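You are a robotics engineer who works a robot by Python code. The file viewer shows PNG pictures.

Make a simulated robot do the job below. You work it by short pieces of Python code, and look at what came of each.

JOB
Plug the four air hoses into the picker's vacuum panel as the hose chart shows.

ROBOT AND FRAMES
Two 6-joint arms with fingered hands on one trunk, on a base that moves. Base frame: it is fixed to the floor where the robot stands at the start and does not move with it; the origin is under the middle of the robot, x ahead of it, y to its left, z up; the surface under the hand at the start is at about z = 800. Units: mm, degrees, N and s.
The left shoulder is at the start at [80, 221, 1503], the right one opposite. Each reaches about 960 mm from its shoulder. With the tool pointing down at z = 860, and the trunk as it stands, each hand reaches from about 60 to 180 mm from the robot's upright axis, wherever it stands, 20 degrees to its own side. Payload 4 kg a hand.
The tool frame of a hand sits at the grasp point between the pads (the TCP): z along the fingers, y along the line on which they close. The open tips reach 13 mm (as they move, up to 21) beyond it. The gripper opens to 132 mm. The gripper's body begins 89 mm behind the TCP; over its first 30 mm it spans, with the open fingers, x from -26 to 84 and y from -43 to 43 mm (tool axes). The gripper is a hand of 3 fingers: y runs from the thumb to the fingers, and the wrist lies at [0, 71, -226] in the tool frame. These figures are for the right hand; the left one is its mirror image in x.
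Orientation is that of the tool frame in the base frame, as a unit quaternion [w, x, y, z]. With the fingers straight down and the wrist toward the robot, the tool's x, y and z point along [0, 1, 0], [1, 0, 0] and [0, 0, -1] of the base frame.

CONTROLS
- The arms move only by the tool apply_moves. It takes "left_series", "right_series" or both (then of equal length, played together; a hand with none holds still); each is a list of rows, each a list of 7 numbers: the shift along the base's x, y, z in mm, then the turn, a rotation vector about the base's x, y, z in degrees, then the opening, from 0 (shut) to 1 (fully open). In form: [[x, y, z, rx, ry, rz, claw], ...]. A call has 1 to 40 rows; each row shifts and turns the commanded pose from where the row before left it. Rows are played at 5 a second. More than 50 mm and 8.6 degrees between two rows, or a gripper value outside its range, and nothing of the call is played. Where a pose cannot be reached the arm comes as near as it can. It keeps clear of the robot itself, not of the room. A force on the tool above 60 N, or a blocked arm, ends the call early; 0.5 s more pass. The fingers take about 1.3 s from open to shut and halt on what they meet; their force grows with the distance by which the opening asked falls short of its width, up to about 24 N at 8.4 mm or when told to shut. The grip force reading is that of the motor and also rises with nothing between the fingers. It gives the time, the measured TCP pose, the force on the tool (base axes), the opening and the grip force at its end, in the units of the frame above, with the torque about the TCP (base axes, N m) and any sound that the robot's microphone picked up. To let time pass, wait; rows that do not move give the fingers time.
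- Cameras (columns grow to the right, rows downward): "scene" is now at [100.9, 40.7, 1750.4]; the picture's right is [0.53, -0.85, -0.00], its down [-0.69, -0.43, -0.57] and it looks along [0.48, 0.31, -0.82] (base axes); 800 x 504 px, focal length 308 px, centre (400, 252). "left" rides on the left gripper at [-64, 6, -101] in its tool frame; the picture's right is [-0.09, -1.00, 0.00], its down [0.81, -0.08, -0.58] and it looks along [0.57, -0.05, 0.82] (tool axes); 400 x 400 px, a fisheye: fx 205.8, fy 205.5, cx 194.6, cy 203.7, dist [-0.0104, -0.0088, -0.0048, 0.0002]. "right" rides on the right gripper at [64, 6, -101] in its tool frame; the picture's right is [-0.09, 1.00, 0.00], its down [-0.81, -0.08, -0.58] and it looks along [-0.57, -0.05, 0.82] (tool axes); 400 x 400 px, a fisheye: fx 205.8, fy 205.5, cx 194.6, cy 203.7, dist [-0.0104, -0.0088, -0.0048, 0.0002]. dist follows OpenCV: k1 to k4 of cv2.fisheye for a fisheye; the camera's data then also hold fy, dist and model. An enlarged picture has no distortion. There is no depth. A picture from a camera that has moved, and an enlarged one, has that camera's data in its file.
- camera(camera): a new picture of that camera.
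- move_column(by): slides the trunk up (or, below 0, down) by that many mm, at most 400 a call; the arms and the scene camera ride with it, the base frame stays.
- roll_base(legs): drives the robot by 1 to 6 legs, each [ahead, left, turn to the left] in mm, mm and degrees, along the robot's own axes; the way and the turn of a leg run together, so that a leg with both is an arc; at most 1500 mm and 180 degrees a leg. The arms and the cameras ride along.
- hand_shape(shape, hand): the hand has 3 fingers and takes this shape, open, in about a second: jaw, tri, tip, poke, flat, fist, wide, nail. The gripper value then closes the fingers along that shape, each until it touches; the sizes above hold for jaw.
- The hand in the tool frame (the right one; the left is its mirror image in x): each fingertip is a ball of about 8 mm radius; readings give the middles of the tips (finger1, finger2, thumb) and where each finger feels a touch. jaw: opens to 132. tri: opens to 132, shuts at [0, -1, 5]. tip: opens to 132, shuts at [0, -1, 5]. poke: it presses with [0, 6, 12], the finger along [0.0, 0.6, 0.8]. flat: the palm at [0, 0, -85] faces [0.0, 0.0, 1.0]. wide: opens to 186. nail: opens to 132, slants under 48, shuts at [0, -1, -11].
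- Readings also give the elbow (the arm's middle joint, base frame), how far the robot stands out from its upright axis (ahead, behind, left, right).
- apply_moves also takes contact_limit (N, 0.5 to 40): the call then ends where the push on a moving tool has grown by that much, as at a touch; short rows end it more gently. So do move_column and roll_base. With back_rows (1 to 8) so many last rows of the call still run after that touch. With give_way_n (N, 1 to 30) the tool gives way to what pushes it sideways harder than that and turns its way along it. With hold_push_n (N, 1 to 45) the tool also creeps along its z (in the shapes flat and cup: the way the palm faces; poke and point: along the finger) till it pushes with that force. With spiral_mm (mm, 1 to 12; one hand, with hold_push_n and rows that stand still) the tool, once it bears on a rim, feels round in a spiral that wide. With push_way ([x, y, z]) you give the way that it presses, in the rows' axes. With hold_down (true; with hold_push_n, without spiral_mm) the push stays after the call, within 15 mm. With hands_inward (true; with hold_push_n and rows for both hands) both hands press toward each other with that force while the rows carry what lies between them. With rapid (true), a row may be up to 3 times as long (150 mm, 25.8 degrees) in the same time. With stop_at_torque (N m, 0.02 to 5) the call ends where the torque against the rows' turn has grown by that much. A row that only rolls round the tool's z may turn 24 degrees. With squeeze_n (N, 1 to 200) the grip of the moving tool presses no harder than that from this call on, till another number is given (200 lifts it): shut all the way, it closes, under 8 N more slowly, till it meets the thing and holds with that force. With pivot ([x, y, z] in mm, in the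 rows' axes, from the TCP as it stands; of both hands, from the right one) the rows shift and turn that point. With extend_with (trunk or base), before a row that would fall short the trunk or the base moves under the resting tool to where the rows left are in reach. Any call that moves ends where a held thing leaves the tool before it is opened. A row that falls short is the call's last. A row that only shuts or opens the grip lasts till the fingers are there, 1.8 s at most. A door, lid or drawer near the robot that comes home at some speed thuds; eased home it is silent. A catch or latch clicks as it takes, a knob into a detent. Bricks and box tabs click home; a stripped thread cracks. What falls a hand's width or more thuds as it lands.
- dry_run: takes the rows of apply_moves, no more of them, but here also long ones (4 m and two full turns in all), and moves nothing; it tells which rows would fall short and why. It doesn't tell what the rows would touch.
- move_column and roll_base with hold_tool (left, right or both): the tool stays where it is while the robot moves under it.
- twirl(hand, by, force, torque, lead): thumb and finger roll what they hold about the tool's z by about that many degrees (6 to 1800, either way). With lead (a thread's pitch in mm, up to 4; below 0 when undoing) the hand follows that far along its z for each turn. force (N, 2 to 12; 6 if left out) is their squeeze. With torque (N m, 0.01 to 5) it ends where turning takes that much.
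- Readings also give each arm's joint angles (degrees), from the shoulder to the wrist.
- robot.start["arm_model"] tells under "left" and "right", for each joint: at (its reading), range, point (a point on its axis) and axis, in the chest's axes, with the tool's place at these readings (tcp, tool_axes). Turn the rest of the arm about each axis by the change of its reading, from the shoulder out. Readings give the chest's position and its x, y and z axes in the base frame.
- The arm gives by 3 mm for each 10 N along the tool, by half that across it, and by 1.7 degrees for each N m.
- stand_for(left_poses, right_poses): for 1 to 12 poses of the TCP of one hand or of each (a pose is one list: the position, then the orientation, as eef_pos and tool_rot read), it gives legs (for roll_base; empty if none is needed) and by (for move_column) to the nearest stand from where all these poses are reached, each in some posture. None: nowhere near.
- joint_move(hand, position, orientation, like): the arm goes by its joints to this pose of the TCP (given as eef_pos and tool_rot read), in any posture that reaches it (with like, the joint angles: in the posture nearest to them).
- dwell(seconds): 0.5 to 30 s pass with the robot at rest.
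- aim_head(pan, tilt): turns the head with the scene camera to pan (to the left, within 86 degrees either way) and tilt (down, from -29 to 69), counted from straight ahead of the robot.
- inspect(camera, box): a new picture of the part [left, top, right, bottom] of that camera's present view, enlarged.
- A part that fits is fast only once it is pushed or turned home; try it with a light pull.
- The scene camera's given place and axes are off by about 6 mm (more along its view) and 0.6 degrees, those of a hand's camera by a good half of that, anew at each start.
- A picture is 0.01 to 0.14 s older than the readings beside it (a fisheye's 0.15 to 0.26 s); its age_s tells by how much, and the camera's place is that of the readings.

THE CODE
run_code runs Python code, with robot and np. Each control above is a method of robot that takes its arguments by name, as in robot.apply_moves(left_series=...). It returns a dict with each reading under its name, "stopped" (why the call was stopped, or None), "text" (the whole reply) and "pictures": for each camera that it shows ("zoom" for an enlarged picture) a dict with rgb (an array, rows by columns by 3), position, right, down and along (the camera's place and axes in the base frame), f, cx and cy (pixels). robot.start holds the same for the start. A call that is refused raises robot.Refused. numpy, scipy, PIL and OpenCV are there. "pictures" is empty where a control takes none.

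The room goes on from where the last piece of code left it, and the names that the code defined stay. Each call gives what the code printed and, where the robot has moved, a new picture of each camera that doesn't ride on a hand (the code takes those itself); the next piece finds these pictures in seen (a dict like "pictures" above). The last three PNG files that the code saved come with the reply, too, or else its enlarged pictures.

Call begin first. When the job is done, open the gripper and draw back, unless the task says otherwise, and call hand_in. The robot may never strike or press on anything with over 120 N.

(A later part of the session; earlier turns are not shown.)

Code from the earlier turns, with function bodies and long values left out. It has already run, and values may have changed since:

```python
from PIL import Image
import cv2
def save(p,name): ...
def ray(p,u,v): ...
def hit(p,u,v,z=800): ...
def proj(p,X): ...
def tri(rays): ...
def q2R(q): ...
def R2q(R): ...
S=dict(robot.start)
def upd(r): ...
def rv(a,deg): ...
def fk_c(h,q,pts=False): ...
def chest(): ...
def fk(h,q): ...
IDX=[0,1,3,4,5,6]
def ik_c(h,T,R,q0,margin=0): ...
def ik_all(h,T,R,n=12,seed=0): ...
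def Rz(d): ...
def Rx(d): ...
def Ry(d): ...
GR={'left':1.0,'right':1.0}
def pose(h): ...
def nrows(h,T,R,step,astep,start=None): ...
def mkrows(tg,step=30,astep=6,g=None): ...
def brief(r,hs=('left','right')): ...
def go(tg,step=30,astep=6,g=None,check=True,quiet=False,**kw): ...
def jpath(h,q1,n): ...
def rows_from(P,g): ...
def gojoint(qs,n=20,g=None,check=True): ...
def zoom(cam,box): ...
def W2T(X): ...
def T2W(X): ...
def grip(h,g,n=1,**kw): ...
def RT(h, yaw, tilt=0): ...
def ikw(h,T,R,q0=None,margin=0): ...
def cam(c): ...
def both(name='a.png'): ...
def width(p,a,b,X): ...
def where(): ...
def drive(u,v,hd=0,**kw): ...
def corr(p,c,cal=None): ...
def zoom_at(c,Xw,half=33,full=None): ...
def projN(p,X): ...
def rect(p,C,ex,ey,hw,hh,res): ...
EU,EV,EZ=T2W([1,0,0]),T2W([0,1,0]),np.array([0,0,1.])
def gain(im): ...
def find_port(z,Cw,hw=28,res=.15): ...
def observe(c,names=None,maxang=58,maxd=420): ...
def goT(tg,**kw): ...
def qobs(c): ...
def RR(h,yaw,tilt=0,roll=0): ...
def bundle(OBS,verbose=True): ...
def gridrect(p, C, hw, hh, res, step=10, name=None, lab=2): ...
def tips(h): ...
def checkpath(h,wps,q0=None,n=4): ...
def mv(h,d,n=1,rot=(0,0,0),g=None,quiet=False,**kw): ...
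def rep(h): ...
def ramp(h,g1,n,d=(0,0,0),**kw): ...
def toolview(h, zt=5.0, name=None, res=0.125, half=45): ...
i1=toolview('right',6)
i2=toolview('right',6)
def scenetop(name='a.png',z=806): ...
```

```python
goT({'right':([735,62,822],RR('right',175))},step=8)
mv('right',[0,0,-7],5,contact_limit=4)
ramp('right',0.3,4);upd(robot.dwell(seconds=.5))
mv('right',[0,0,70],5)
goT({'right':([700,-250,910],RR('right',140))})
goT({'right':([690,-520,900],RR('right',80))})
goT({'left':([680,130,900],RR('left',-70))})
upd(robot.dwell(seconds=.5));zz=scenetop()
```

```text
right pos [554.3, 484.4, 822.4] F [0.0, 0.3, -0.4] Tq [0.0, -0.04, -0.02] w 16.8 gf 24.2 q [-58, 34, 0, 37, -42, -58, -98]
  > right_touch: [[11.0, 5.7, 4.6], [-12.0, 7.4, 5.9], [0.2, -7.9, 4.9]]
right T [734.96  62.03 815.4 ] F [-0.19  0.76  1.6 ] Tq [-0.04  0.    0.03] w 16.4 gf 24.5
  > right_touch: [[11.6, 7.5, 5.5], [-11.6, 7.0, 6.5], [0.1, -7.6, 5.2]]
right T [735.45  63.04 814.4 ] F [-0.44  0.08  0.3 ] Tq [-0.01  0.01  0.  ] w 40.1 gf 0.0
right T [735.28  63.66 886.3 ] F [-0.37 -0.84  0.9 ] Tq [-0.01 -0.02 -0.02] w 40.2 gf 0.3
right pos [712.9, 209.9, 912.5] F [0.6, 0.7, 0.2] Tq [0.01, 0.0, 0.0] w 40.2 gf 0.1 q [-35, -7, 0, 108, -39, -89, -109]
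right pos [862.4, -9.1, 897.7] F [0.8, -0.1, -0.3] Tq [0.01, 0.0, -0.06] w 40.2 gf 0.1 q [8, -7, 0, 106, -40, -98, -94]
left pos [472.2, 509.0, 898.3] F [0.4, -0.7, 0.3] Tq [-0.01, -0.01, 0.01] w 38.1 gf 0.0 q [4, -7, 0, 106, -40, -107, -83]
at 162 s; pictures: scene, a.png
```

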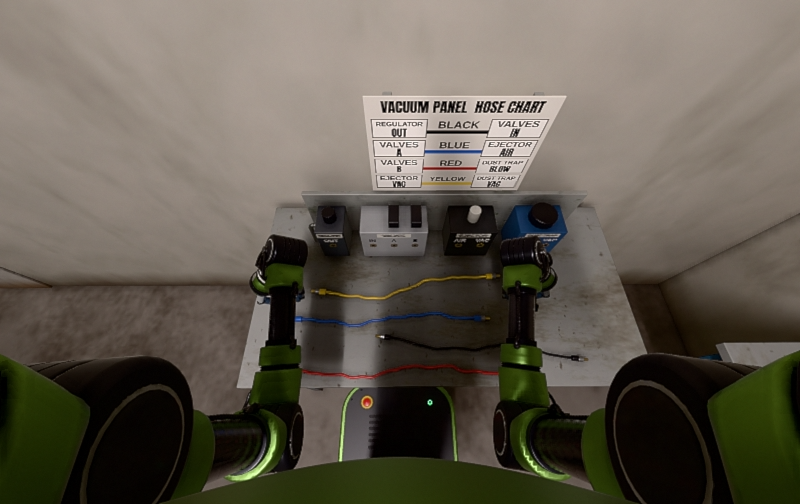

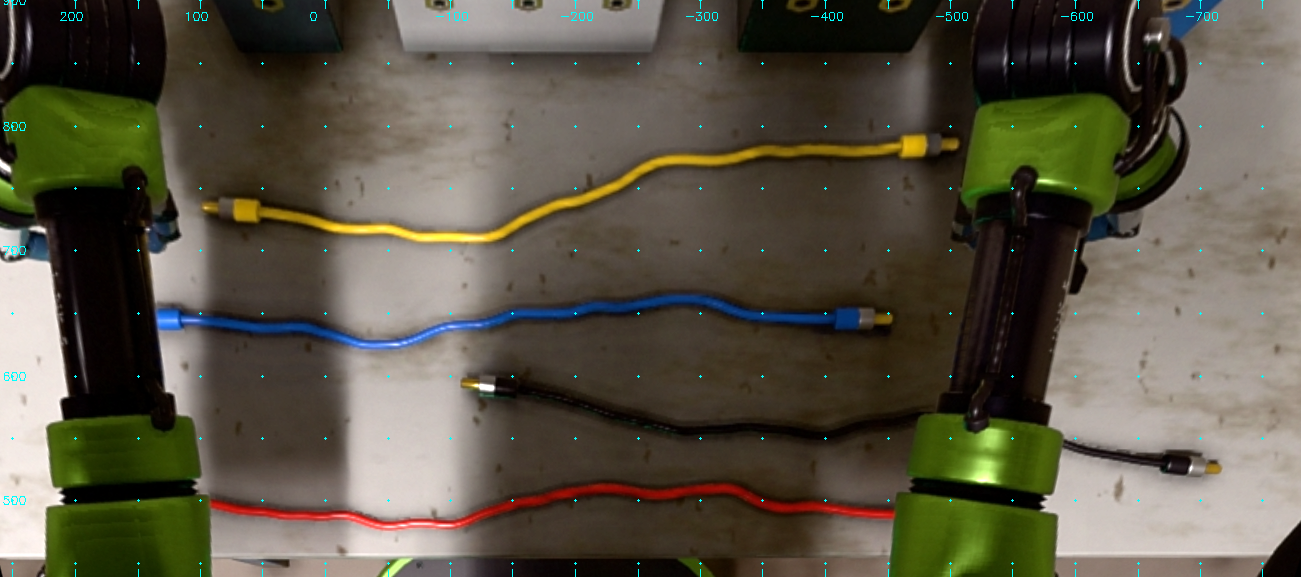

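```python
goT({'left':([640,100,850],RR('left',-70)),'right':([660,-470,850],RR('right',70))},g={'left':.25,'right':.25})
r=upd(robot.move_column(by=85));print(r['chest position'])
drive(345,-205)
checkpath('left',[([733,60,850],RR('left',-40)),([733,60,830],RR('left',0)),([733,60,814],RR('left',0)),([733,60,850],RR('left',0)),([720,0,920],RR('left',-50)),([740,-50,980],RR('left',-90))])
checkpath('right',[([775,-468,850],RR('right',40)),([785,-468,830],RR('right',2)),([785,-468,814],RR('right',2)),([785,-468,850],RR('right',2)),([760,-430,920],RR('right',50)),([740,-390,980],RR('right',90))])
```

```text
left pos [456.6, 458.7, 851.2] F [-0.1, -0.3, -0.3] Tq [0.0, 0.01, -0.03] w 33.8 gf 0.0 q [-1, -13, 0, 104, -38, -104, -74]
right pos [811.9, 11.8, 851.9] F [0.1, -0.4, 0.5] Tq [0.02, -0.03, -0.02] w 32.7 gf 0.1 q [0, -10, 0, 101, -39, -103, -75]
[340.4, 25.7, 1568.7]
robot (array([ 343.81, -204.41]), 0.30000000000000426) None [692.93  73.06 938.  ] [ 716.42 -494.62  936.8 ]
[733  60 850] 4 [   0.    0.   76.  -26. -107.  -41.] 0.0
[733  60 830] 4 [   7.    5.   67.   -5. -112.   -7.] 0.0
[733  60 814] 4 [   7.    6.   62.   -5. -108.   -7.] 0.0
[733  60 850] 4 [   7.    3.   72.   -5. -115.   -7.] 2.3
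[720   0 920] 1 [   3.    0.   78.  -11. -115.  -17.] 10.8
[720   0 920] 2 [  -1.   -3.   84.  -16. -115.  -27.] 15.1
[720   0 920] 3 [  -6.   -5.   90.  -22. -115.  -36.] 15.8
[720   0 920] 4 [ -10.   -7.   94.  -27. -115.  -46.] 13.5
[740 -50 980] 1 [ -14.   -6.   97.  -31. -115.  -54.] 9.9
[740 -50 980] 2 [ -17.   -6.   99.  -34. -115.  -62.] 4.5
[740 -50 980] 4 [ -23.   -6.  104.  -39. -112.  -78.] 0.0
[ 775 -468  850] 4 [  -1.    8.   67.  -25. -106.  -40.] 0.0
[ 785 -468  830] 4 [   5.   14.   54.   -5. -109.   -7.] 0.0
[ 785 -468  814] 4 [   5.   16.   48.   -5. -105.   -7.] 0.0
[ 785 -468  850] 4 [   5.   13.   60.   -5. -113.   -7.] 0.0
[ 760 -430  920] 1 [   2.    9.   67.  -11. -115.  -18.] 3.2
[ 760 -430  920] 2 [  -1.    6.   75.  -18. -115.  -28.] 9.0
[ 760 -430  920] 3 [  -4.    3.   81.  -24. -115.  -39.] 9.7
[ 760 -430  920] 4 [  -7.    0.   87.  -29. -115.  -49.] 6.3
[ 740 -390  980] 1 [ -11.   -1.   92.  -33. -115.  -58.] 1.7
[ 740 -390  980] 4 [ -19.   -7.  106.  -40. -109.  -81.] 0.0
at 167 s; pictures: scene
```

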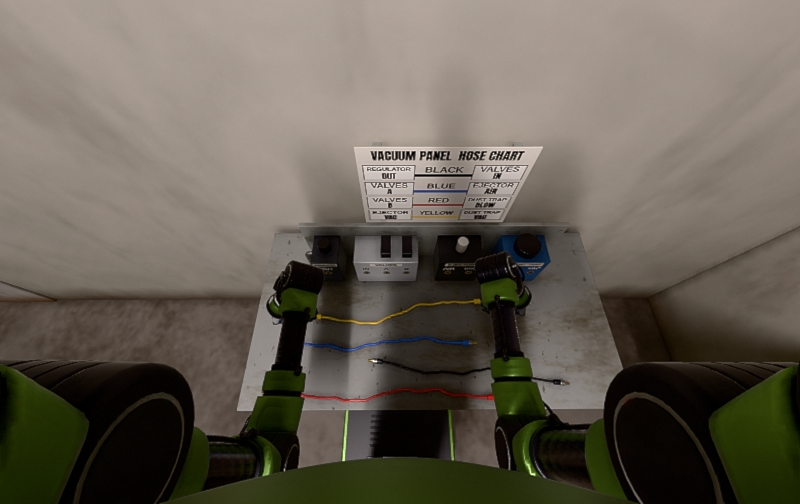

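```python
r=upd(robot.move_column(by=12))
def RL(h,yaw,lean=0): return rv(EV,-lean)@RT(h,yaw)
goT({'left':([725,62,870],RL('left',-55)),'right':([770,-470,870],RL('right',55))})
goT({'left':([733,60,834],RL('left',0)),'right':([783,-468,834],RL('right',1))},step=10,astep=4)
upd(robot.dwell(seconds=.6));rep('left');rep('right')
def tv2(name='a.png',zt=None,hs=('left','right')):
    ims=[toolview(h,(S[h+'_eef_pos'][2]-808.3) if zt is None else zt) for h in hs];Image.fromarray(np.hstack(ims)).save(name)
tv2()
```

```text
left pos [545.8, 479.2, 872.7] F [0.3, -0.4, -0.5] Tq [0.03, 0.02, 0.03] w 33.6 gf 0.1 q [-1, -4, 0, 83, -32, -103, -54]
right pos [895.2, 75.6, 869.8] F [-0.1, -0.5, 1.4] Tq [-0.01, 0.02, 0.0] w 32.8 gf 0.0 q [-2, 3, 0, 74, -32, -102, -53]
left pos [557.4, 481.7, 832.5] F [-0.2, 0.5, -0.1] Tq [0.01, -0.02, -0.01] w 33.6 gf 0.0 q [6, 5, 0, 65, -5, -110, -7]
right pos [909.9, 88.2, 833.1] F [0.4, 0.8, 0.1] Tq [0.02, 0.01, 0.0] w 32.8 gf 0.0 q [5, 15, 0, 53, -4, -107, -6]
left T [734.52  58.39 832.2 ] F [-1.2  -0.11 -0.3 ] Tq [-0.03 -0.03 -0.01] w 33.6 gf 0.1
right T [ 785.55 -467.73  833.2 ] F [0.4 0.2 0.1] Tq [ 0.01 -0.02  0.03] w 32.8 gf 0.0
at 173 s; pictures: scene, a.png
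```

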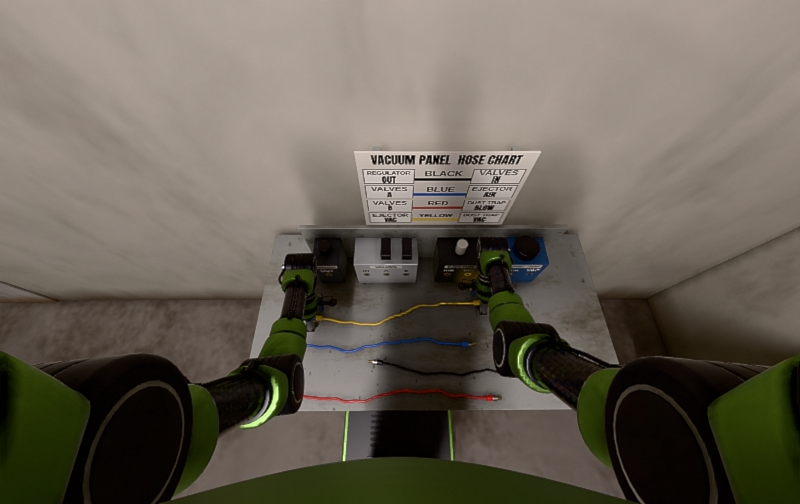

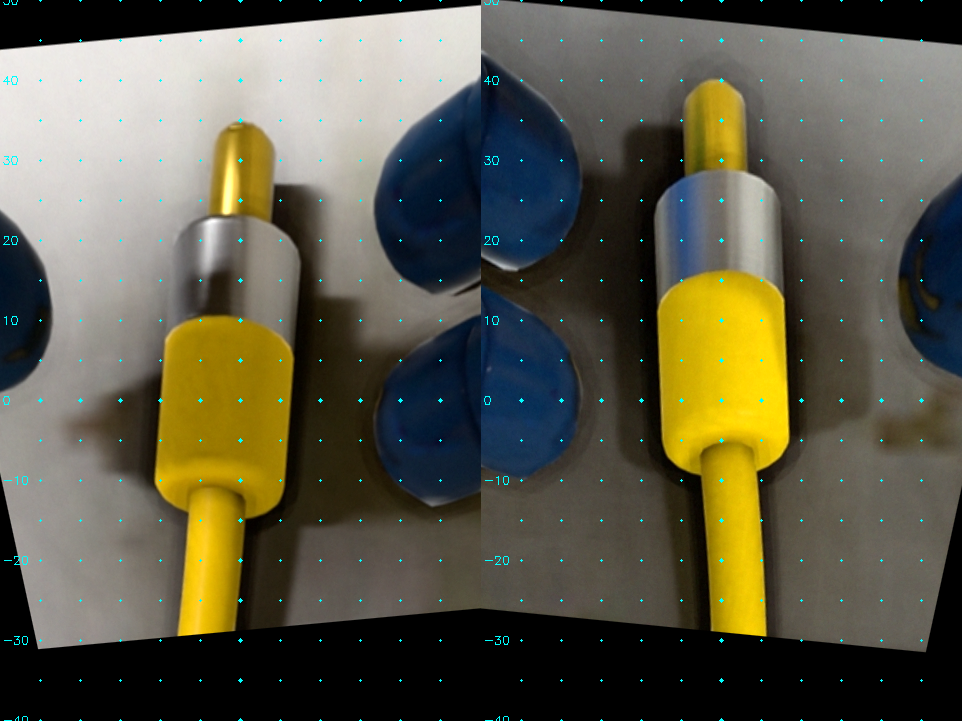

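```python
def adj(h,da,db,dyaw=0,dz=0,n=2,**kw):
    # da toward the plug tip, db to the right in the hand view
    T,R=pose(h);s=-1 if h=='right' else 1;ea=R[:,0]*s;er=np.cross(ea,-R[:,2])
    return mv(h,W2T(ea*da+er*db)+[0,0,dz],n,rot=(0,0,dyaw),**kw)
adj('left',-3,-1.5,-3.5,-12,3);adj('right',2.5,.3,1.2,-13,3)
for h in('left','right'): mv(h,[0,0,-9],12,contact_limit=3)
upd(robot.dwell(seconds=.6));rep('left');rep('right');tv2()
```

```text
left T [732.38  55.49 819.4 ] F [-0.82  0.23 -0.8 ] Tq [-0.01 -0.   -0.03] w 33.6 gf 0.1
right T [ 786.6  -472.22  822.3 ] F [-0.09  0.56  0.2 ] Tq [-0.03  0.03  0.01] w 32.8 gf 0.0
left T [732.03  54.5  814.8 ] F [ 0.18  0.24 -0.4 ] Tq [-0.03 -0.   -0.02] w 34.5 gf 0.1
  STOPPED stopped in row 10 (left hand): the force on the tool changed by as much as was asked; the commanded pose now lies on the row's line, as far along as the tool got
right T [ 785.6  -472.23  813.4 ] F [ 0.52  0.37 -1.1 ] Tq [-0.01 -0.   -0.02] w 33.0 gf 0.1
  STOPPED stopped in row 12 (right hand): the force on the tool changed by as much as was asked; the commanded pose now lies on the row's line, as far along as the tool got
left T [732.03  54.5  814.9 ] F [ 0.12 -0.34  0.4 ] Tq [-0.    0.05 -0.02] w 33.5 gf 0.0
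right T [ 785.46 -472.25  813.4 ] F [0.04 0.22 0.6 ] Tq [-0.01  0.01  0.02] w 32.9 gf 0.1
at 182 s; pictures: scene, a.png
```

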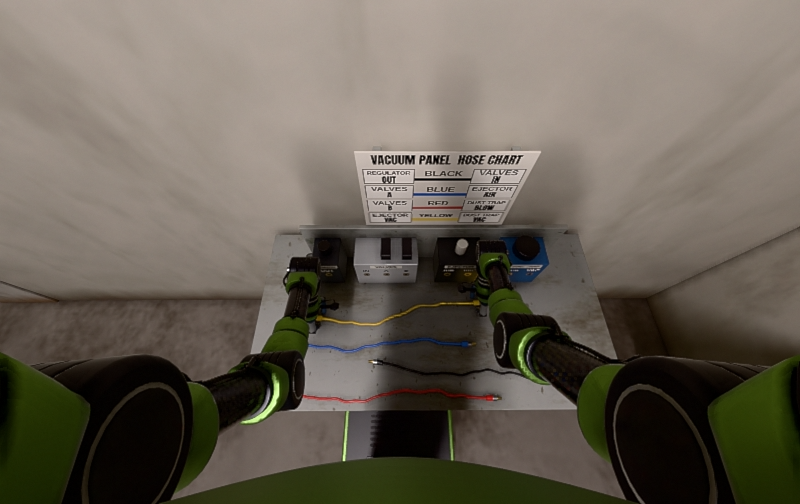

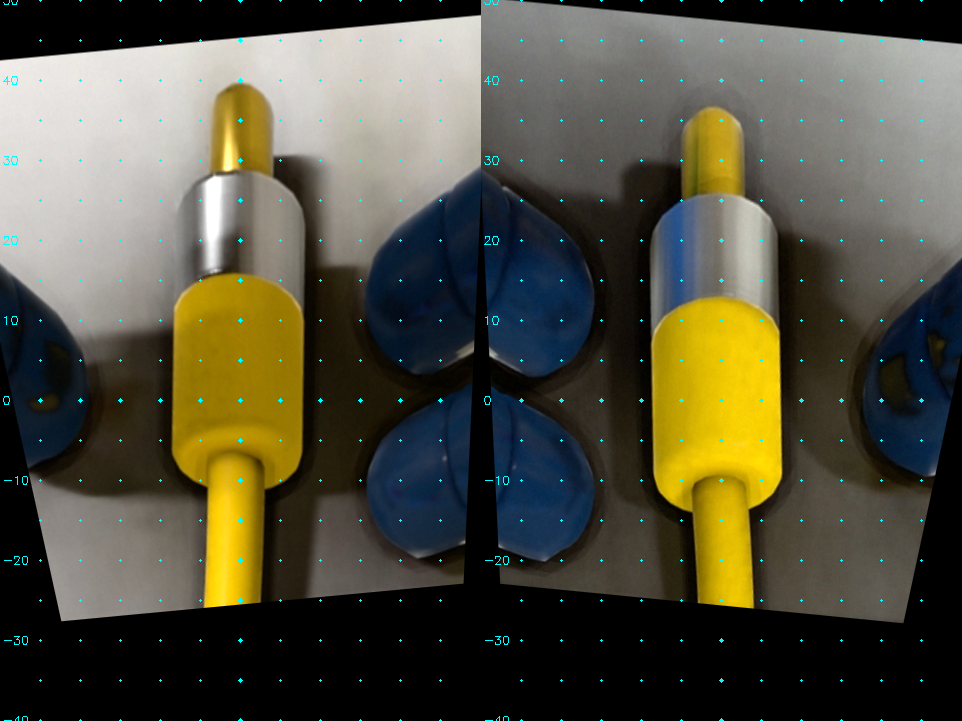

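```python
adj('right',-1,0,0,0,1)
def close2(hs=('left','right'),n=6,g1=0.):
    kw={}
    for h in hs:
        g0=GR[h];kw[h+'_series']=[[0,0,0,0,0,0,float(g0+(g1-g0)*(k+1)/n)] for k in range(n)]+[[0,0,0,0,0,0,g1]]*2;GR[h]=g1
    upd(robot.apply_moves(**kw));upd(robot.dwell(seconds=.5))
    for h in hs: print(h,W2T(S[h+'_eef_pos']),S[h+'_grip_width'],S[h+'_finger_force'],S[h+'_fingertips'],S.get(h+'_touch'))
close2();tv2(zt=5.5)
```

```text
right T [ 785.64 -470.65  814.7 ] F [ 0.7  -0.39  1.9 ] Tq [-0.02 -0.05 -0.01] w 32.8 gf 0.1
  > right_touch: [[15.8, 23.9, 14.4], [-8.7, 24.8, 15.3], -]
left [733.21  55.26 816.2 ] 12.1 5.4 [[-12.4, 13.4, 4.6], [11.6, 13.2, 5.3], [0.3, -12.0, 3.2]] [[-5.3, 9.8, 5.5], [10.6, 6.7, 7.1], [1.3, -6.4, 5.4]]
right [ 785.18 -470.43  814.2 ] 17.2 24.3 [[11.5, 13.7, 3.2], [-11.7, 12.6, 3.4], [0.2, -12.0, 1.1]] [[8.3, 9.2, 4.2], [-11.0, 7.4, 3.5], [-0.9, -6.7, 2.6]]
at 185 s; pictures: scene, a.png
```

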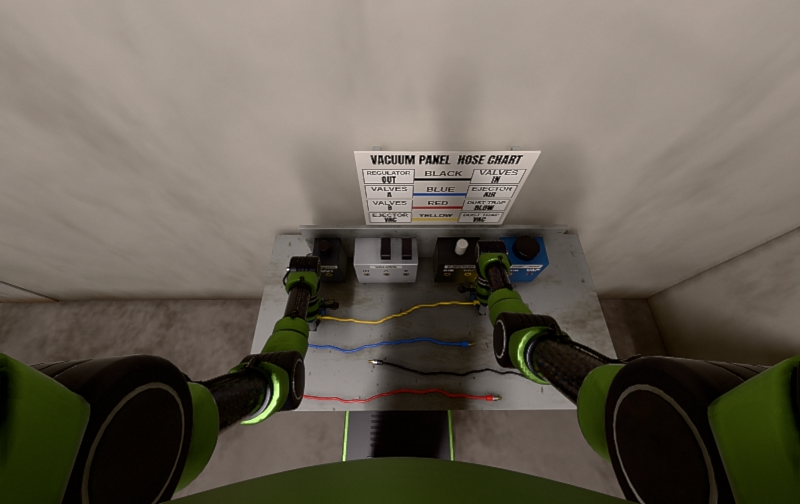

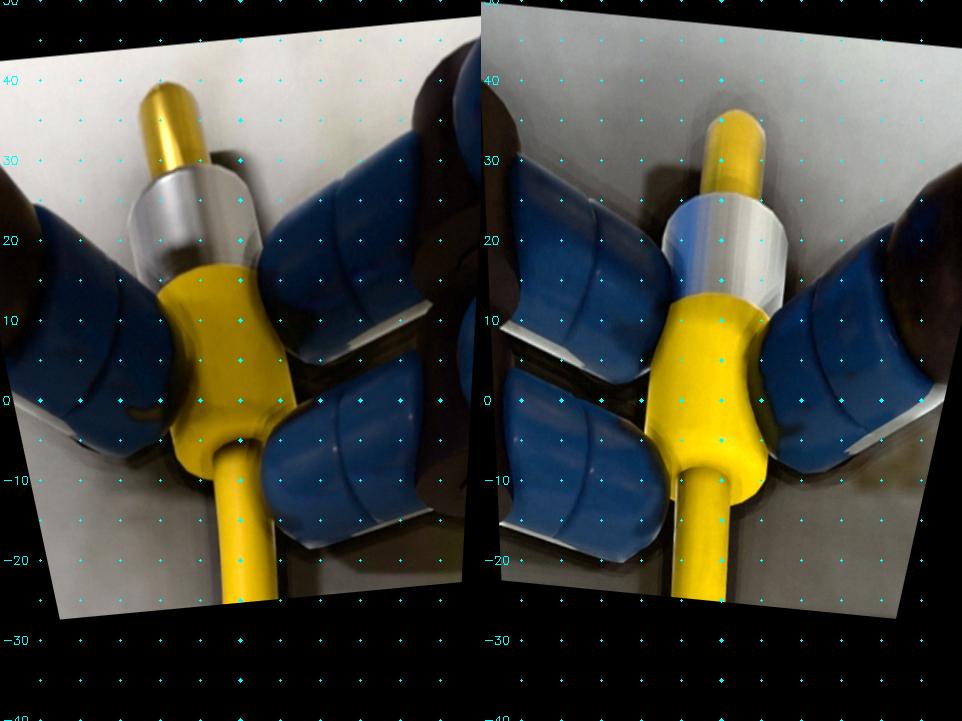

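```python
close2(n=3,g1=0.24)
adj('left',5,0,0,-1,2);adj('right',2.5,0,0,0,2)
upd(robot.dwell(seconds=.6));tv2('a.png')
close2();tv2('b.png',zt=5.5)
```

```text
left [733.09  55.09 816.3 ] 32.4 0.0 [[-12.6, 23.3, 5.1], [12.6, 22.8, 5.8], [0.5, -24.7, 3.9]] [[-5.3, 9.8, 5.5], [10.6, 6.7, 7.1], [1.3, -6.4, 5.4]]
right [ 784.35 -469.7   815.9 ] 31.6 0.1 [[11.5, 24.1, 5.0], [-12.2, 22.6, 4.6], [0.5, -25.7, 4.1]] [[15.8, 23.0, 14.9], None, [2.5, -27.1, 15.5]]
left T [732.54  59.59 814.8 ] F [-0.44  0.08  0.5 ] Tq [-0.   -0.02  0.03] w 32.2 gf 0.1
  > left_touch: [-, -, [-3.5, -27.0, 14.0]]
  > right_touch: [-, -, [3.0, -27.2, 15.0]]
right T [ 785.27 -471.99  815.5 ] F [ 0.6  -0.19 -0.8 ] Tq [ 0.02 -0.01  0.  ] w 31.0 gf 0.1
  > left_touch: [-, -, [-1.9, -27.1, 13.8]]
left [732.6   59.67 814.4 ] 16.8 24.1 [[-12.5, 14.4, 4.2], [12.7, 12.9, 4.7], [0.1, -12.1, 2.2]] [[-10.0, 10.3, 4.5], [11.2, 7.6, 4.6], [-0.7, -6.1, 3.1]]
right [ 785.33 -471.91  815.8 ] 16.8 23.8 [[11.6, 14.0, 4.2], [-11.7, 14.1, 4.1], [0.3, -11.0, 0.9]] [[9.5, 9.4, 6.3], [-11.4, 8.4, 5.6], [0.1, -6.2, 4.0]]
at 194 s; pictures: scene, a.png, b.png
```

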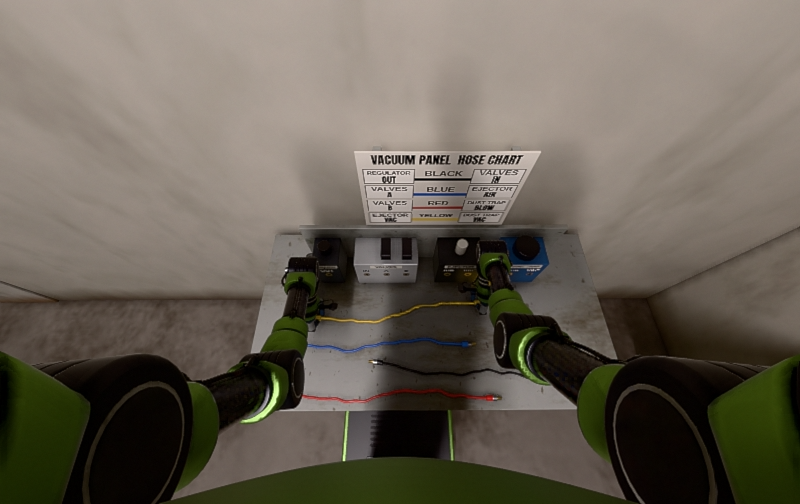

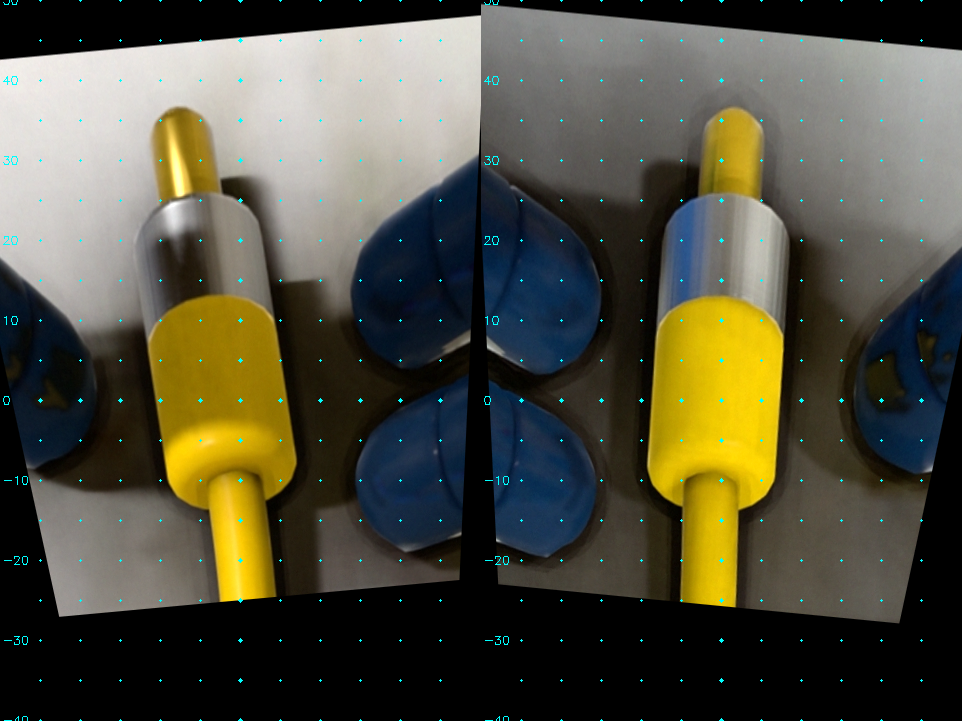

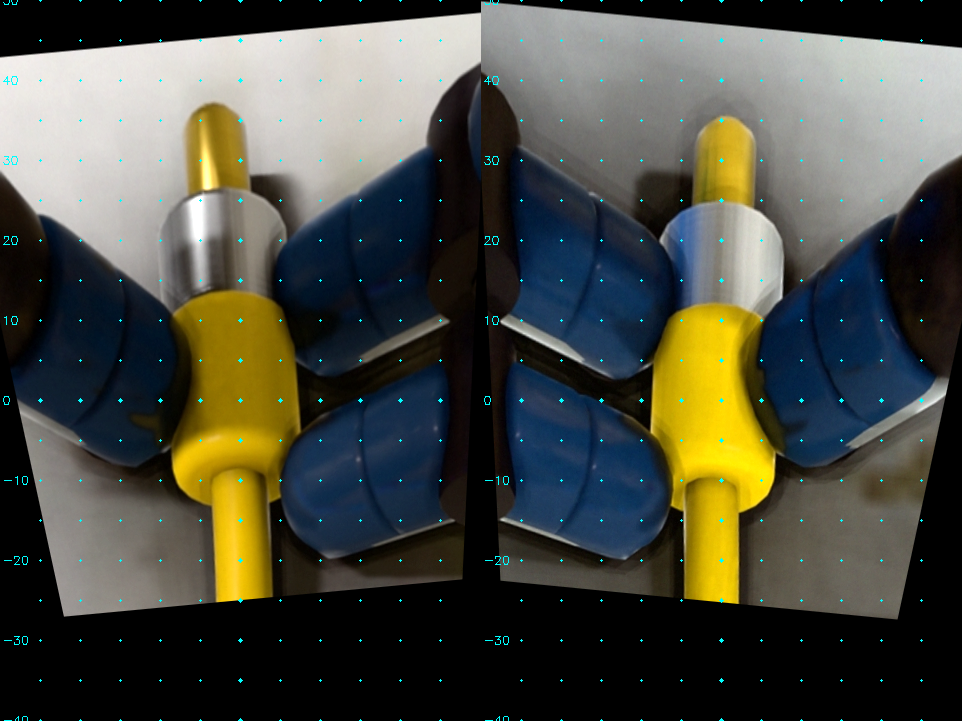

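```python
def path(wps,step=15,astep=5,**kw):
    for wp in wps:
        r=goT({h:(p,R) for h,(p,R) in wp.items()},step=step,astep=astep,quiet=True,**kw)
        for h in wp: print(h,W2T(S[h+'_eef_pos']),'F',W2T(S[h+'_contact_force']),S[h+'_grip_width'],S[h+'_finger_force'],np.round(S[h+'_joint angles'])[IDX])
        if r['stopped'] or 'out of reach' in r['text']: print(r['text']);raise RuntimeError
path([{'left':([732,55,838],RL('left',-4,2)),'right':([783,-468,838],RL('right',3,2))},
      {'left':([740,20,900],RL('left',-30,15)),'right':([765,-440,900],RL('right',30,15))},
      {'left':([755,-20,960],RL('left',-60,15)),'right':([760,-410,960],RL('right',60,15))},
      {'left':([770,-45,980],RL('left',-90,5)),'right':([770,-390,980],RL('right',90,5))}])
upd(robot.dwell(seconds=.8));tv2('a.png',zt=5.5);zz=scenetop('b.png')
```

```text
left [733.41  54.86 836.4 ] F [-0.66  0.11  0.1 ] 16.8 24.2 [   6.    3.   69.   -6. -109.  -10.]
right [ 782.64 -468.32  837.6 ] F [-0.38 -0.34 -0.3 ] 15.2 23.8 [   5.   12.   58.   -5. -107.   -8.]
left [739.12  19.39 902.4 ] F [ 0.38  0.34 -0.2 ] 16.4 24.2 [  -5.  -10.   95.  -18. -107.  -24.]
right [ 766.46 -438.82  899.7 ] F [0.25 0.68 0.  ] 14.9 23.8 [  -4.   -5.   90.  -18. -106.  -25.]
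left [744.14   5.28 926.  ] F [ 0.34 -0.38 -0.8 ] 16.1 23.8 [ -10.  -10.   98.  -24. -108.  -32.]
right [ 761.87 -428.    924.7 ] F [-0.05 -0.58 -0.3 ] 0.1 12.6 [  -8.   -7.   96.  -24. -107.  -34.]
t: 198.7
left_eef_pos: [596.6, 444.8, 926.0]
left_tool_rot: [0.011, 0.736, 0.664, 0.132]
left_contact_force: [0.5, -0.1, -0.8]
left_torque: [-0.03, -0.02, -0.01]
left_grip_width: 16.1
left_finger_force: 23.8
left_shape: jaw
left_fingertips: [[-12.0, 14.4, 3.7], [12.7, 12.9, 4.7], [0.0, -13.1, 2.0]]
left_touch: [[-10.2, 8.6, 5.1], [10.4, 8.5, 4.3], [0.2, -6.9, 3.9]]
left_joint angles: [-10.5, -9.6, 0.0, 98.2, -23.5, -108.4, -31.5]
left_elbow: [311.3, 251.2, 1204.4]
right_eef_pos: [867.4, 106.1, 924.7]
right_tool_rot: [0.099, 0.098, 0.986, 0.087]
right_contact_force: [0.3, -0.5, -0.3]
right_torque: [0.02, -0.01, 0.01]
right_grip_width: 0.1
right_finger_force: 12.6
right_shape: jaw
right_fingertips: [[11.8, 7.2, 5.2], [-12.3, 5.7, 5.6], [-0.7, -7.5, 4.3]]
right_joint angles: [-8.5, -7.1, 0.0, 95.7, -24.4, -107.2, -34.0]
right_elbow: [591.2, -102.7, 1204.1]
left joints allow a turn about the tool's z of: [130.0, -210.0]
right joints allow a turn about the tool's z of: [210.0, -120.0]
trunk travel left (down, up): [-833.0, 7.0]
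robot x, y, heading: [398.0, 38.7, 36.6]
stands out: [463.0, 290.0, 304.0, 302.0]
chest position: [400.8, 38.6, 1580.2]
chest axes: [[0.8084, 0.5886, -0.0013], [-0.5886, 0.8084, 0.0], [0.0011, 0.0008, 1.0]]
head pan, tilt: [0.0, 62.0]
heard: thud
stopped in row 5 (right hand): the held thing left the tool; the commanded pose is now the measured one
Traceback (most recent call last):
  File "code40", line 6, in <module>
    path([{'left':([732,55,838],RL('left',-4,2)),'right':([783,-468,838],RL('right',3,2))},
    ~~~~^^^^^^^^^^^^^^^^^^^^^^^^^^^^^^^^^^^^^^^^^^^^^^^^^^^^^^^^^^^^^^^^^^^^^^^^^^^^^^^^^^^
  File "code40", line 5, in path
    if r['stopped'] or 'out of reach' in r['text']: print(r['text']);raise RuntimeError
                                                                     ^^^^^^^^^^^^^^^^^^
RuntimeError
at 199 s; pictures: scene
```

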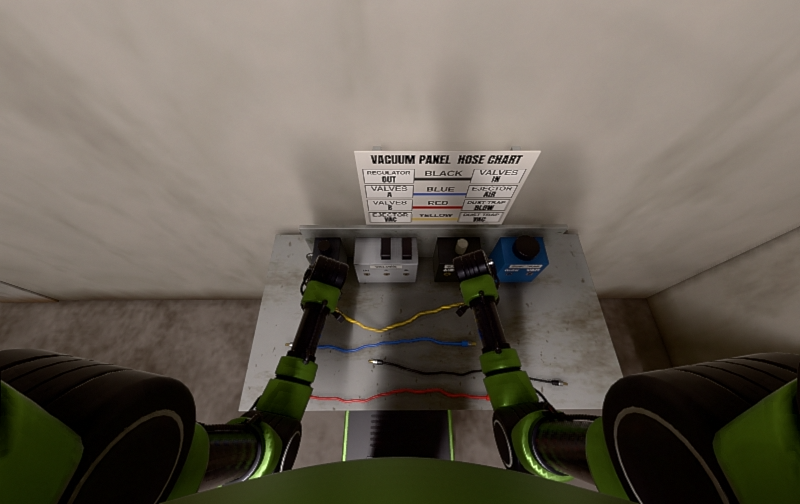

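```python
upd(robot.dwell(seconds=.6));grip('right',0.3,2);rep('left')
a,b=both('b.png');toolview('left',5.5,'a.png');zz=scenetop('c.png')
```

```text
left T [743.98   5.4  925.7 ] F [-0.32 -0.26  0.9 ] Tq [-0.01 -0.02  0.  ] w 16.1 gf 23.8
  > left_touch: [[-10.3, 9.0, 5.0], [11.8, 7.9, 5.4], [0.5, -7.6, 4.6]]
at 201 s; pictures: scene, b.png, a.png, c.png
```

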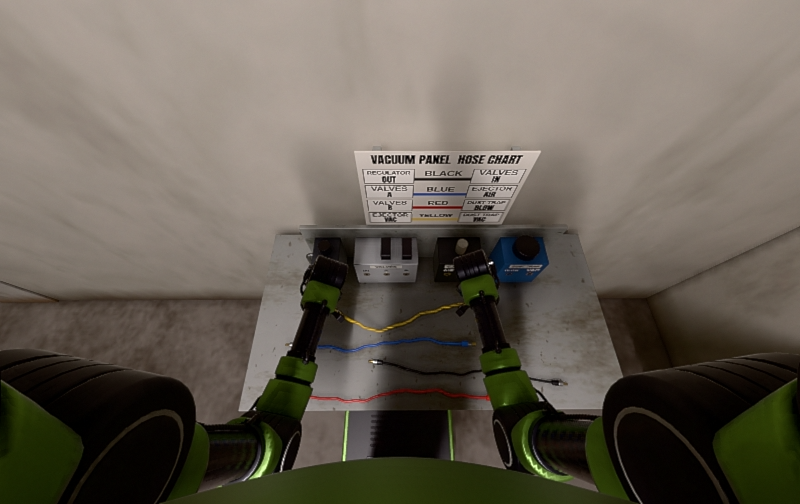

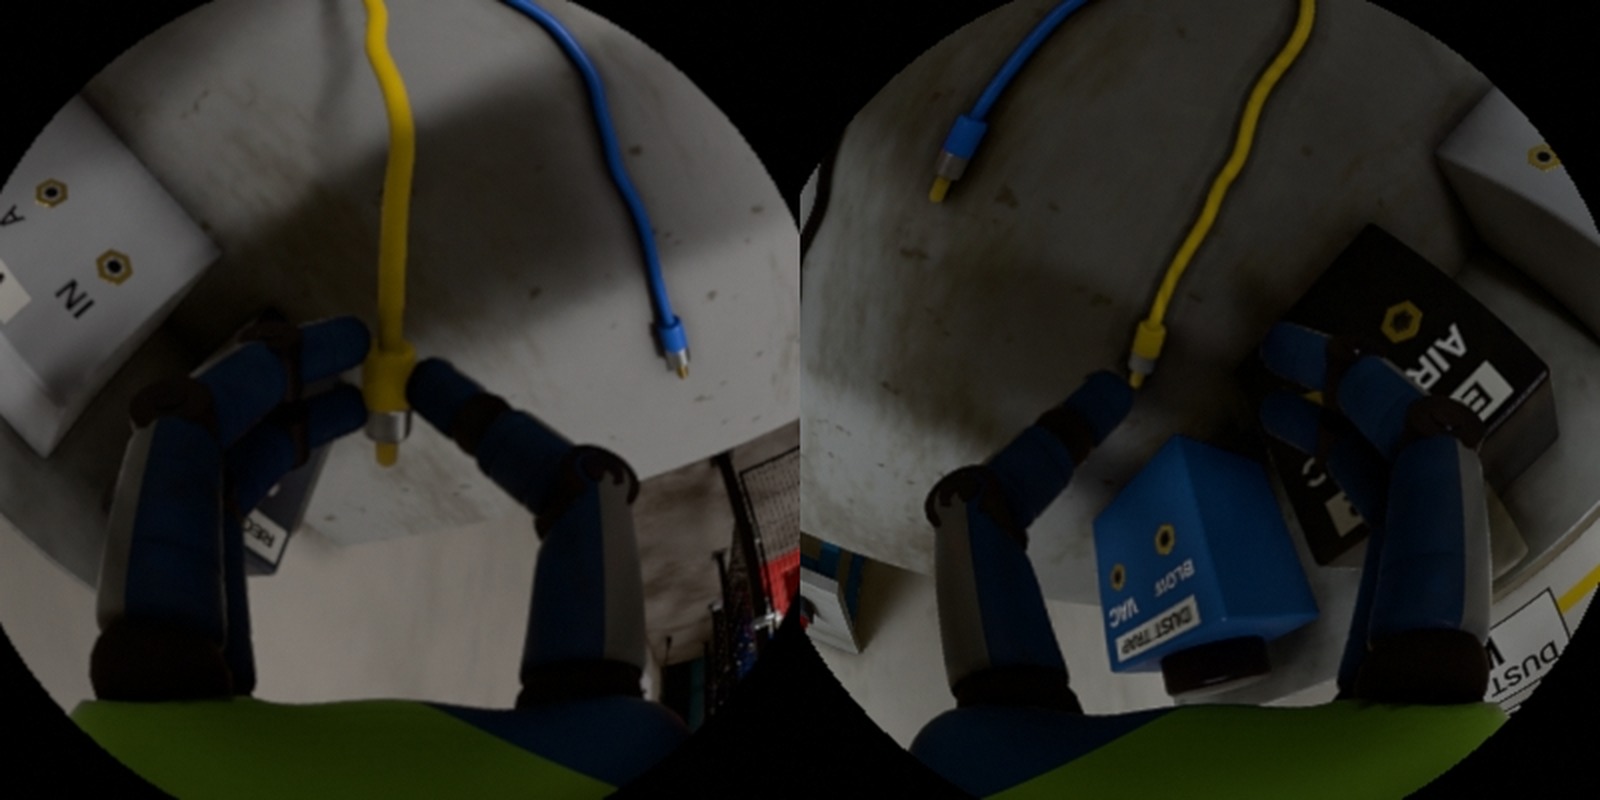

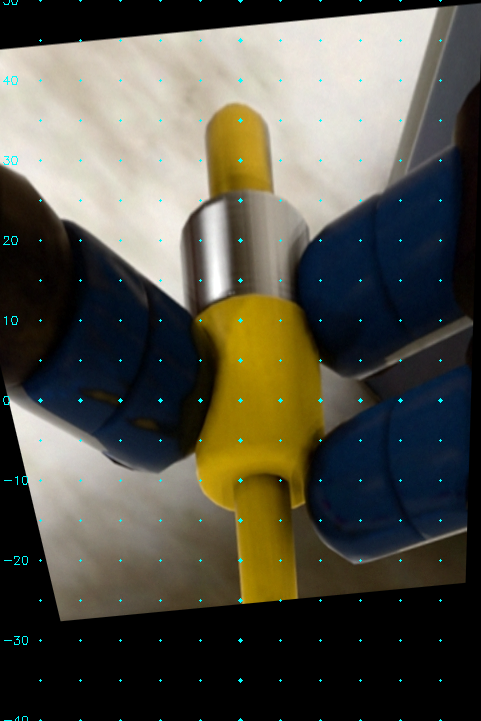

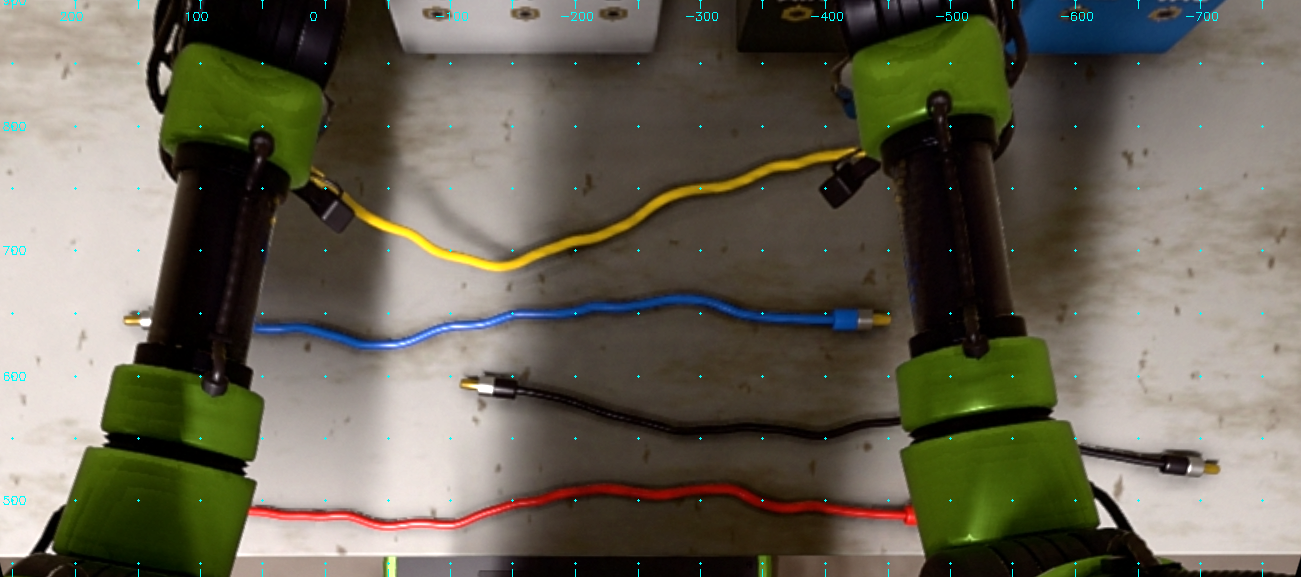

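```python
path([{'left':([738,35,860],RL('left',-22,8))},{'left':([735,45,820],RL('left',-15,0))}],step=10)
mv('left',[0,0,-6],6,contact_limit=4)
close2(['left'],3,0.24)
zr=corr(zoom_at('right',T2W([785,-450,808]),45),'right');gridrect(zr,[785,-450,808.3],45,35,.125,name='a.png');
toolview('left',S['left_eef_pos'][2]-808.3,'b.png');
```

```text
left [738.79  34.65 860.3 ] F [-0.1 -0.3  0.2] 16.1 23.6 [  -1.   -3.   80.  -14. -107.  -20.]
left [736.49  43.17 819.2 ] F [ 0.66  0.39 -0.2 ] 16.1 24.6 [   2.    6.   62.  -11. -106.  -16.]
left T [735.91  43.22 813.7 ] F [-0.26 -0.18  1.2 ] Tq [-0.01 -0.06 -0.02] w 16.1 gf 24.0
  > left_touch: [[-10.5, 9.2, 5.7], [10.4, 7.1, 5.5], [-0.3, -6.9, 3.7]]
left [736.23  42.98 814.2 ] 32.3 0.1 [[-12.1, 25.6, 4.9], [10.6, 24.1, 5.6], [-0.4, -25.2, 4.2]] [[-14.3, 25.2, 14.4], None, [-2.5, -27.8, 14.9]]
at 208 s; pictures: scene, a.png, b.png
```

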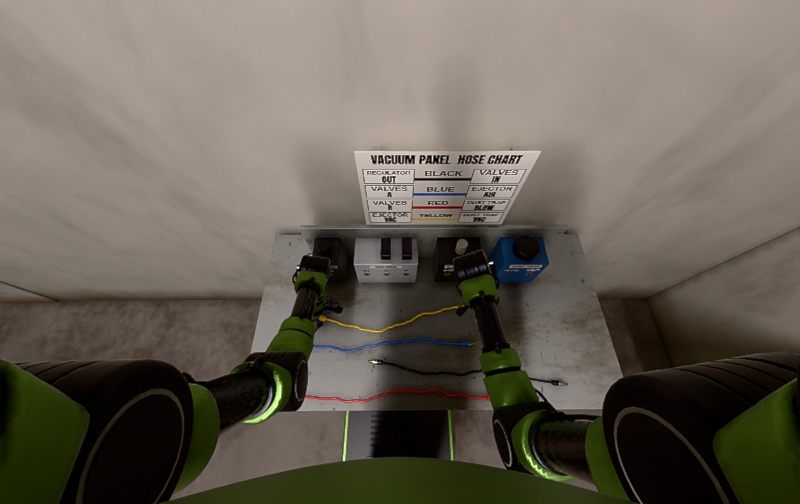

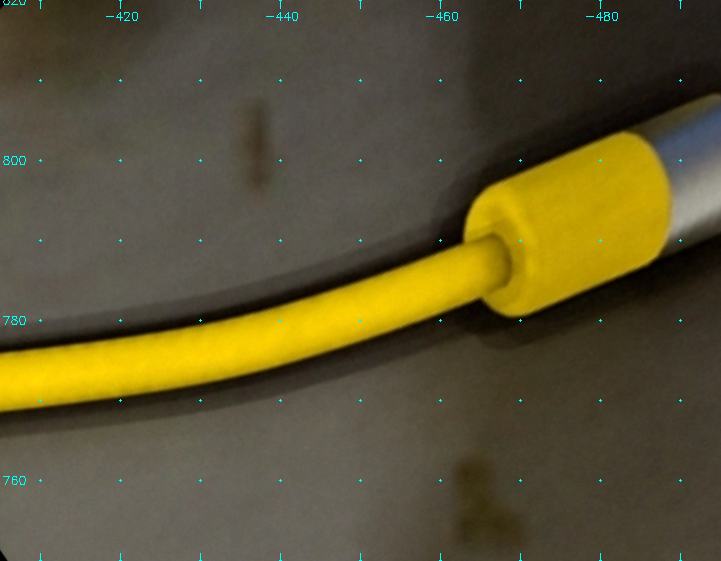

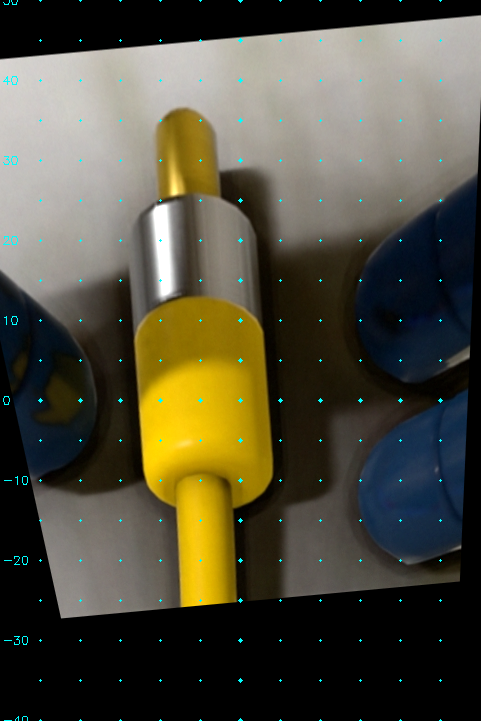

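```python
def st(h): print(h,W2T(S[h+'_eef_pos']),'F',W2T(S[h+'_contact_force']),'w',S[h+'_grip_width'],'gf',S[h+'_finger_force'],'tips',S[h+'_fingertips'],[l for l in S['text'].split('\n') if l.startswith(h+'_touch') or l.startswith('heard')],S['stopped'] or '')
def lean(h,deg,dz=0):
    T,R=pose(h);ax=np.cross(R[:,2],R[:,1]) # turn z toward +y
    return mv(h,[0,0,dz],2,rot=W2T(ax*deg),quiet=True)
mv('left',[0,0,3],1,quiet=True)
adj('left',1.7,-4.3,2.5,0,2,quiet=True);lean('left',4)
def press_grip(h,push=5,sq=14):
    ramp(h,0.15,2)
    upd(robot.apply_moves(**{h+'_series':[[0,0,0,0,0,0,GR[h]]]*8},hold_push_n=push));st(h)
    GR[h]=0.
    upd(robot.apply_moves(**{h+'_series':[[0,0,0,0,0,0,0.]]*6},hold_push_n=push,squeeze_n=sq));st(h)
press_grip('left')
i1=toolview('left',5)
mv('left',[0,0,10],4,quiet=True);st('left')
for k in range(3): upd(robot.dwell(seconds=4));st('left')
i2=toolview('left',5);Image.fromarray(np.hstack([i1,i2])).save('a.png')
```

```text
left T [730.34  45.45 817.8 ] F [0.11 0.66 0.3 ] Tq [ 0.02 -0.02 -0.02] w 20.3 gf 0.0
left [730.44  48.11 816.1 ] F [-3.09  0.53  5.6 ] w 20.3 gf 0.1 tips [[-11.6, 18.1, 4.5], [11.8, 17.5, 5.0], [-0.1, -18.6, 3.6]] ['left_touch: [-, -, [-1.3, -20.8, 14.4]]'] 
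left [730.85  46.81 814.6 ] F [-0.71 -0.97  3.3 ] w 13.4 gf 13.6 tips [[-12.5, 13.7, 5.7], [12.5, 13.0, 4.3], [0.6, -13.6, 3.9]] ['left_touch: [[-12.0, 8.7, 5.5], [10.5, 7.7, 5.7], [0.1, -7.4, 4.3]]'] 
left [731.33  46.96 823.4 ] F [ 0.03 -0.64 -0.4 ] w 13.4 gf 13.6 tips [[-12.5, 13.7, 5.7], [12.5, 13.0, 4.3], [0.3, -14.6, 2.5]] ['left_touch: [[-12.2, 8.0, 5.4], [10.6, 8.0, 6.3], [0.5, -6.9, 4.0]]'] 
left [731.13  46.85 823.3 ] F [ 0.24  0.32 -0.1 ] w 13.4 gf 13.6 tips [[-11.6, 12.7, 4.8], [12.5, 13.0, 4.3], [0.3, -14.6, 2.5]] ['left_touch: [[-11.9, 9.0, 4.7], [11.2, 7.3, 5.7], [0.7, -8.6, 3.7]]'] 
left [731.13  46.85 823.3 ] F [-0.47 -0.64 -0.3 ] w 13.4 gf 14.3 tips [[-11.6, 12.7, 4.8], [12.5, 13.0, 4.3], [0.3, -14.6, 2.5]] ['left_touch: [[-12.4, 7.9, 4.6], [10.9, 6.7, 6.0], [-0.1, -8.0, 4.0]]'] 
left [731.13  46.85 823.3 ] F [ 0.52 -0.13 -1.  ] w 12.6 gf 13.7 tips [[-11.6, 12.7, 4.8], [11.2, 11.6, 5.5], [0.3, -14.6, 2.5]] ['left_touch: [[-12.1, 7.3, 5.0], [11.9, 6.8, 6.1], [-0.5, -7.8, 4.3]]']
at 229 s; pictures: scene, a.png
```

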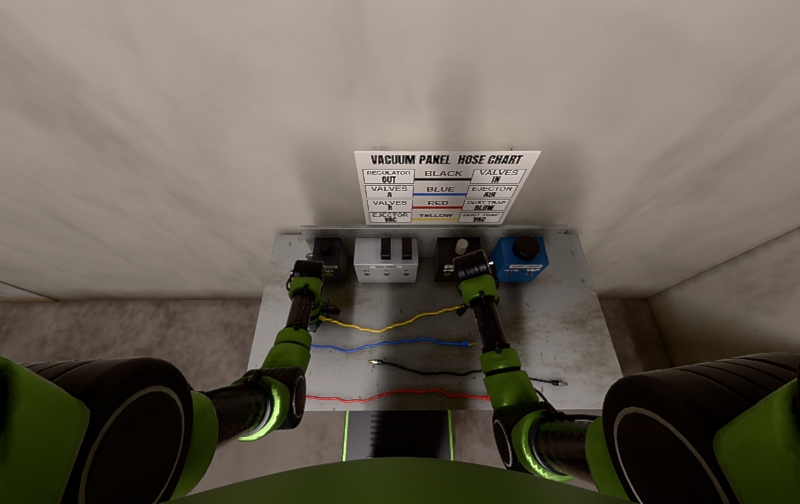

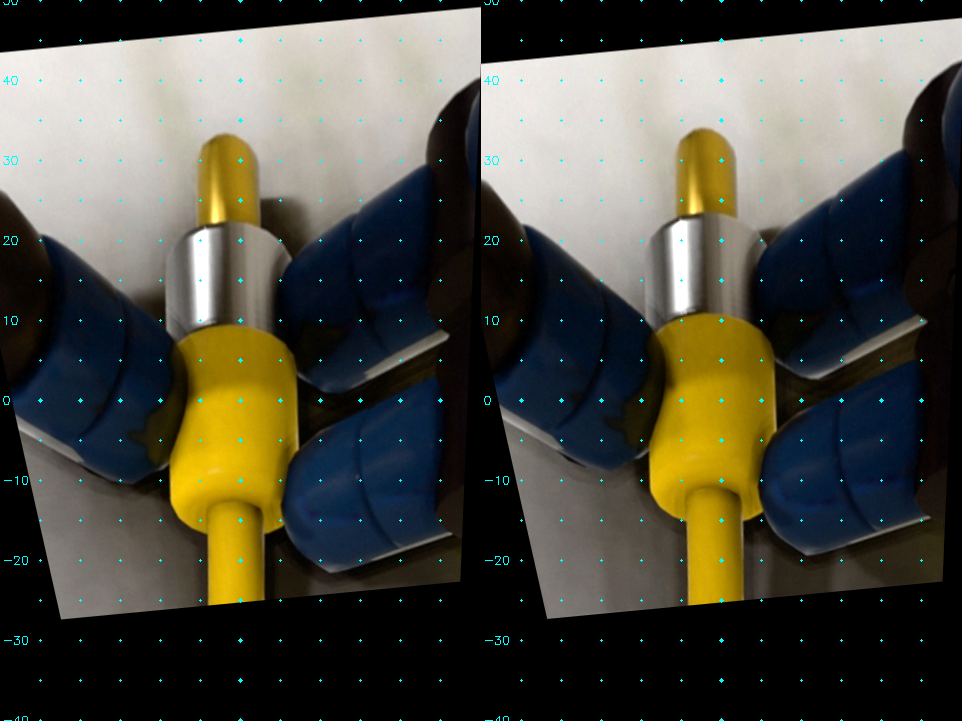

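```python
r=upd(robot.dwell(seconds=.5));MOUNT={}
for h in('left','right'):
    p=cam(h);T,R=pose(h);Rc=np.array([p['right'],p['down'],p['along']]).T
    MOUNT[h]=(R.T@(p['position']-T),R.T@Rc);print(h,MOUNT[h][0],np.round(MOUNT[h][1].T,4).tolist())
```

```text
left [ -64.93    6.89 -100.53] [[-0.0937, -0.9956, 0.0007], [0.812, -0.0768, -0.5785], [0.576, -0.0536, 0.8156]]
right [  65.95    5.34 -102.33] [[-0.0902, 0.9959, 0.0008], [-0.8134, -0.0733, -0.577], [-0.5745, -0.0526, 0.8168]]
at 229 s; pictures: scene
```

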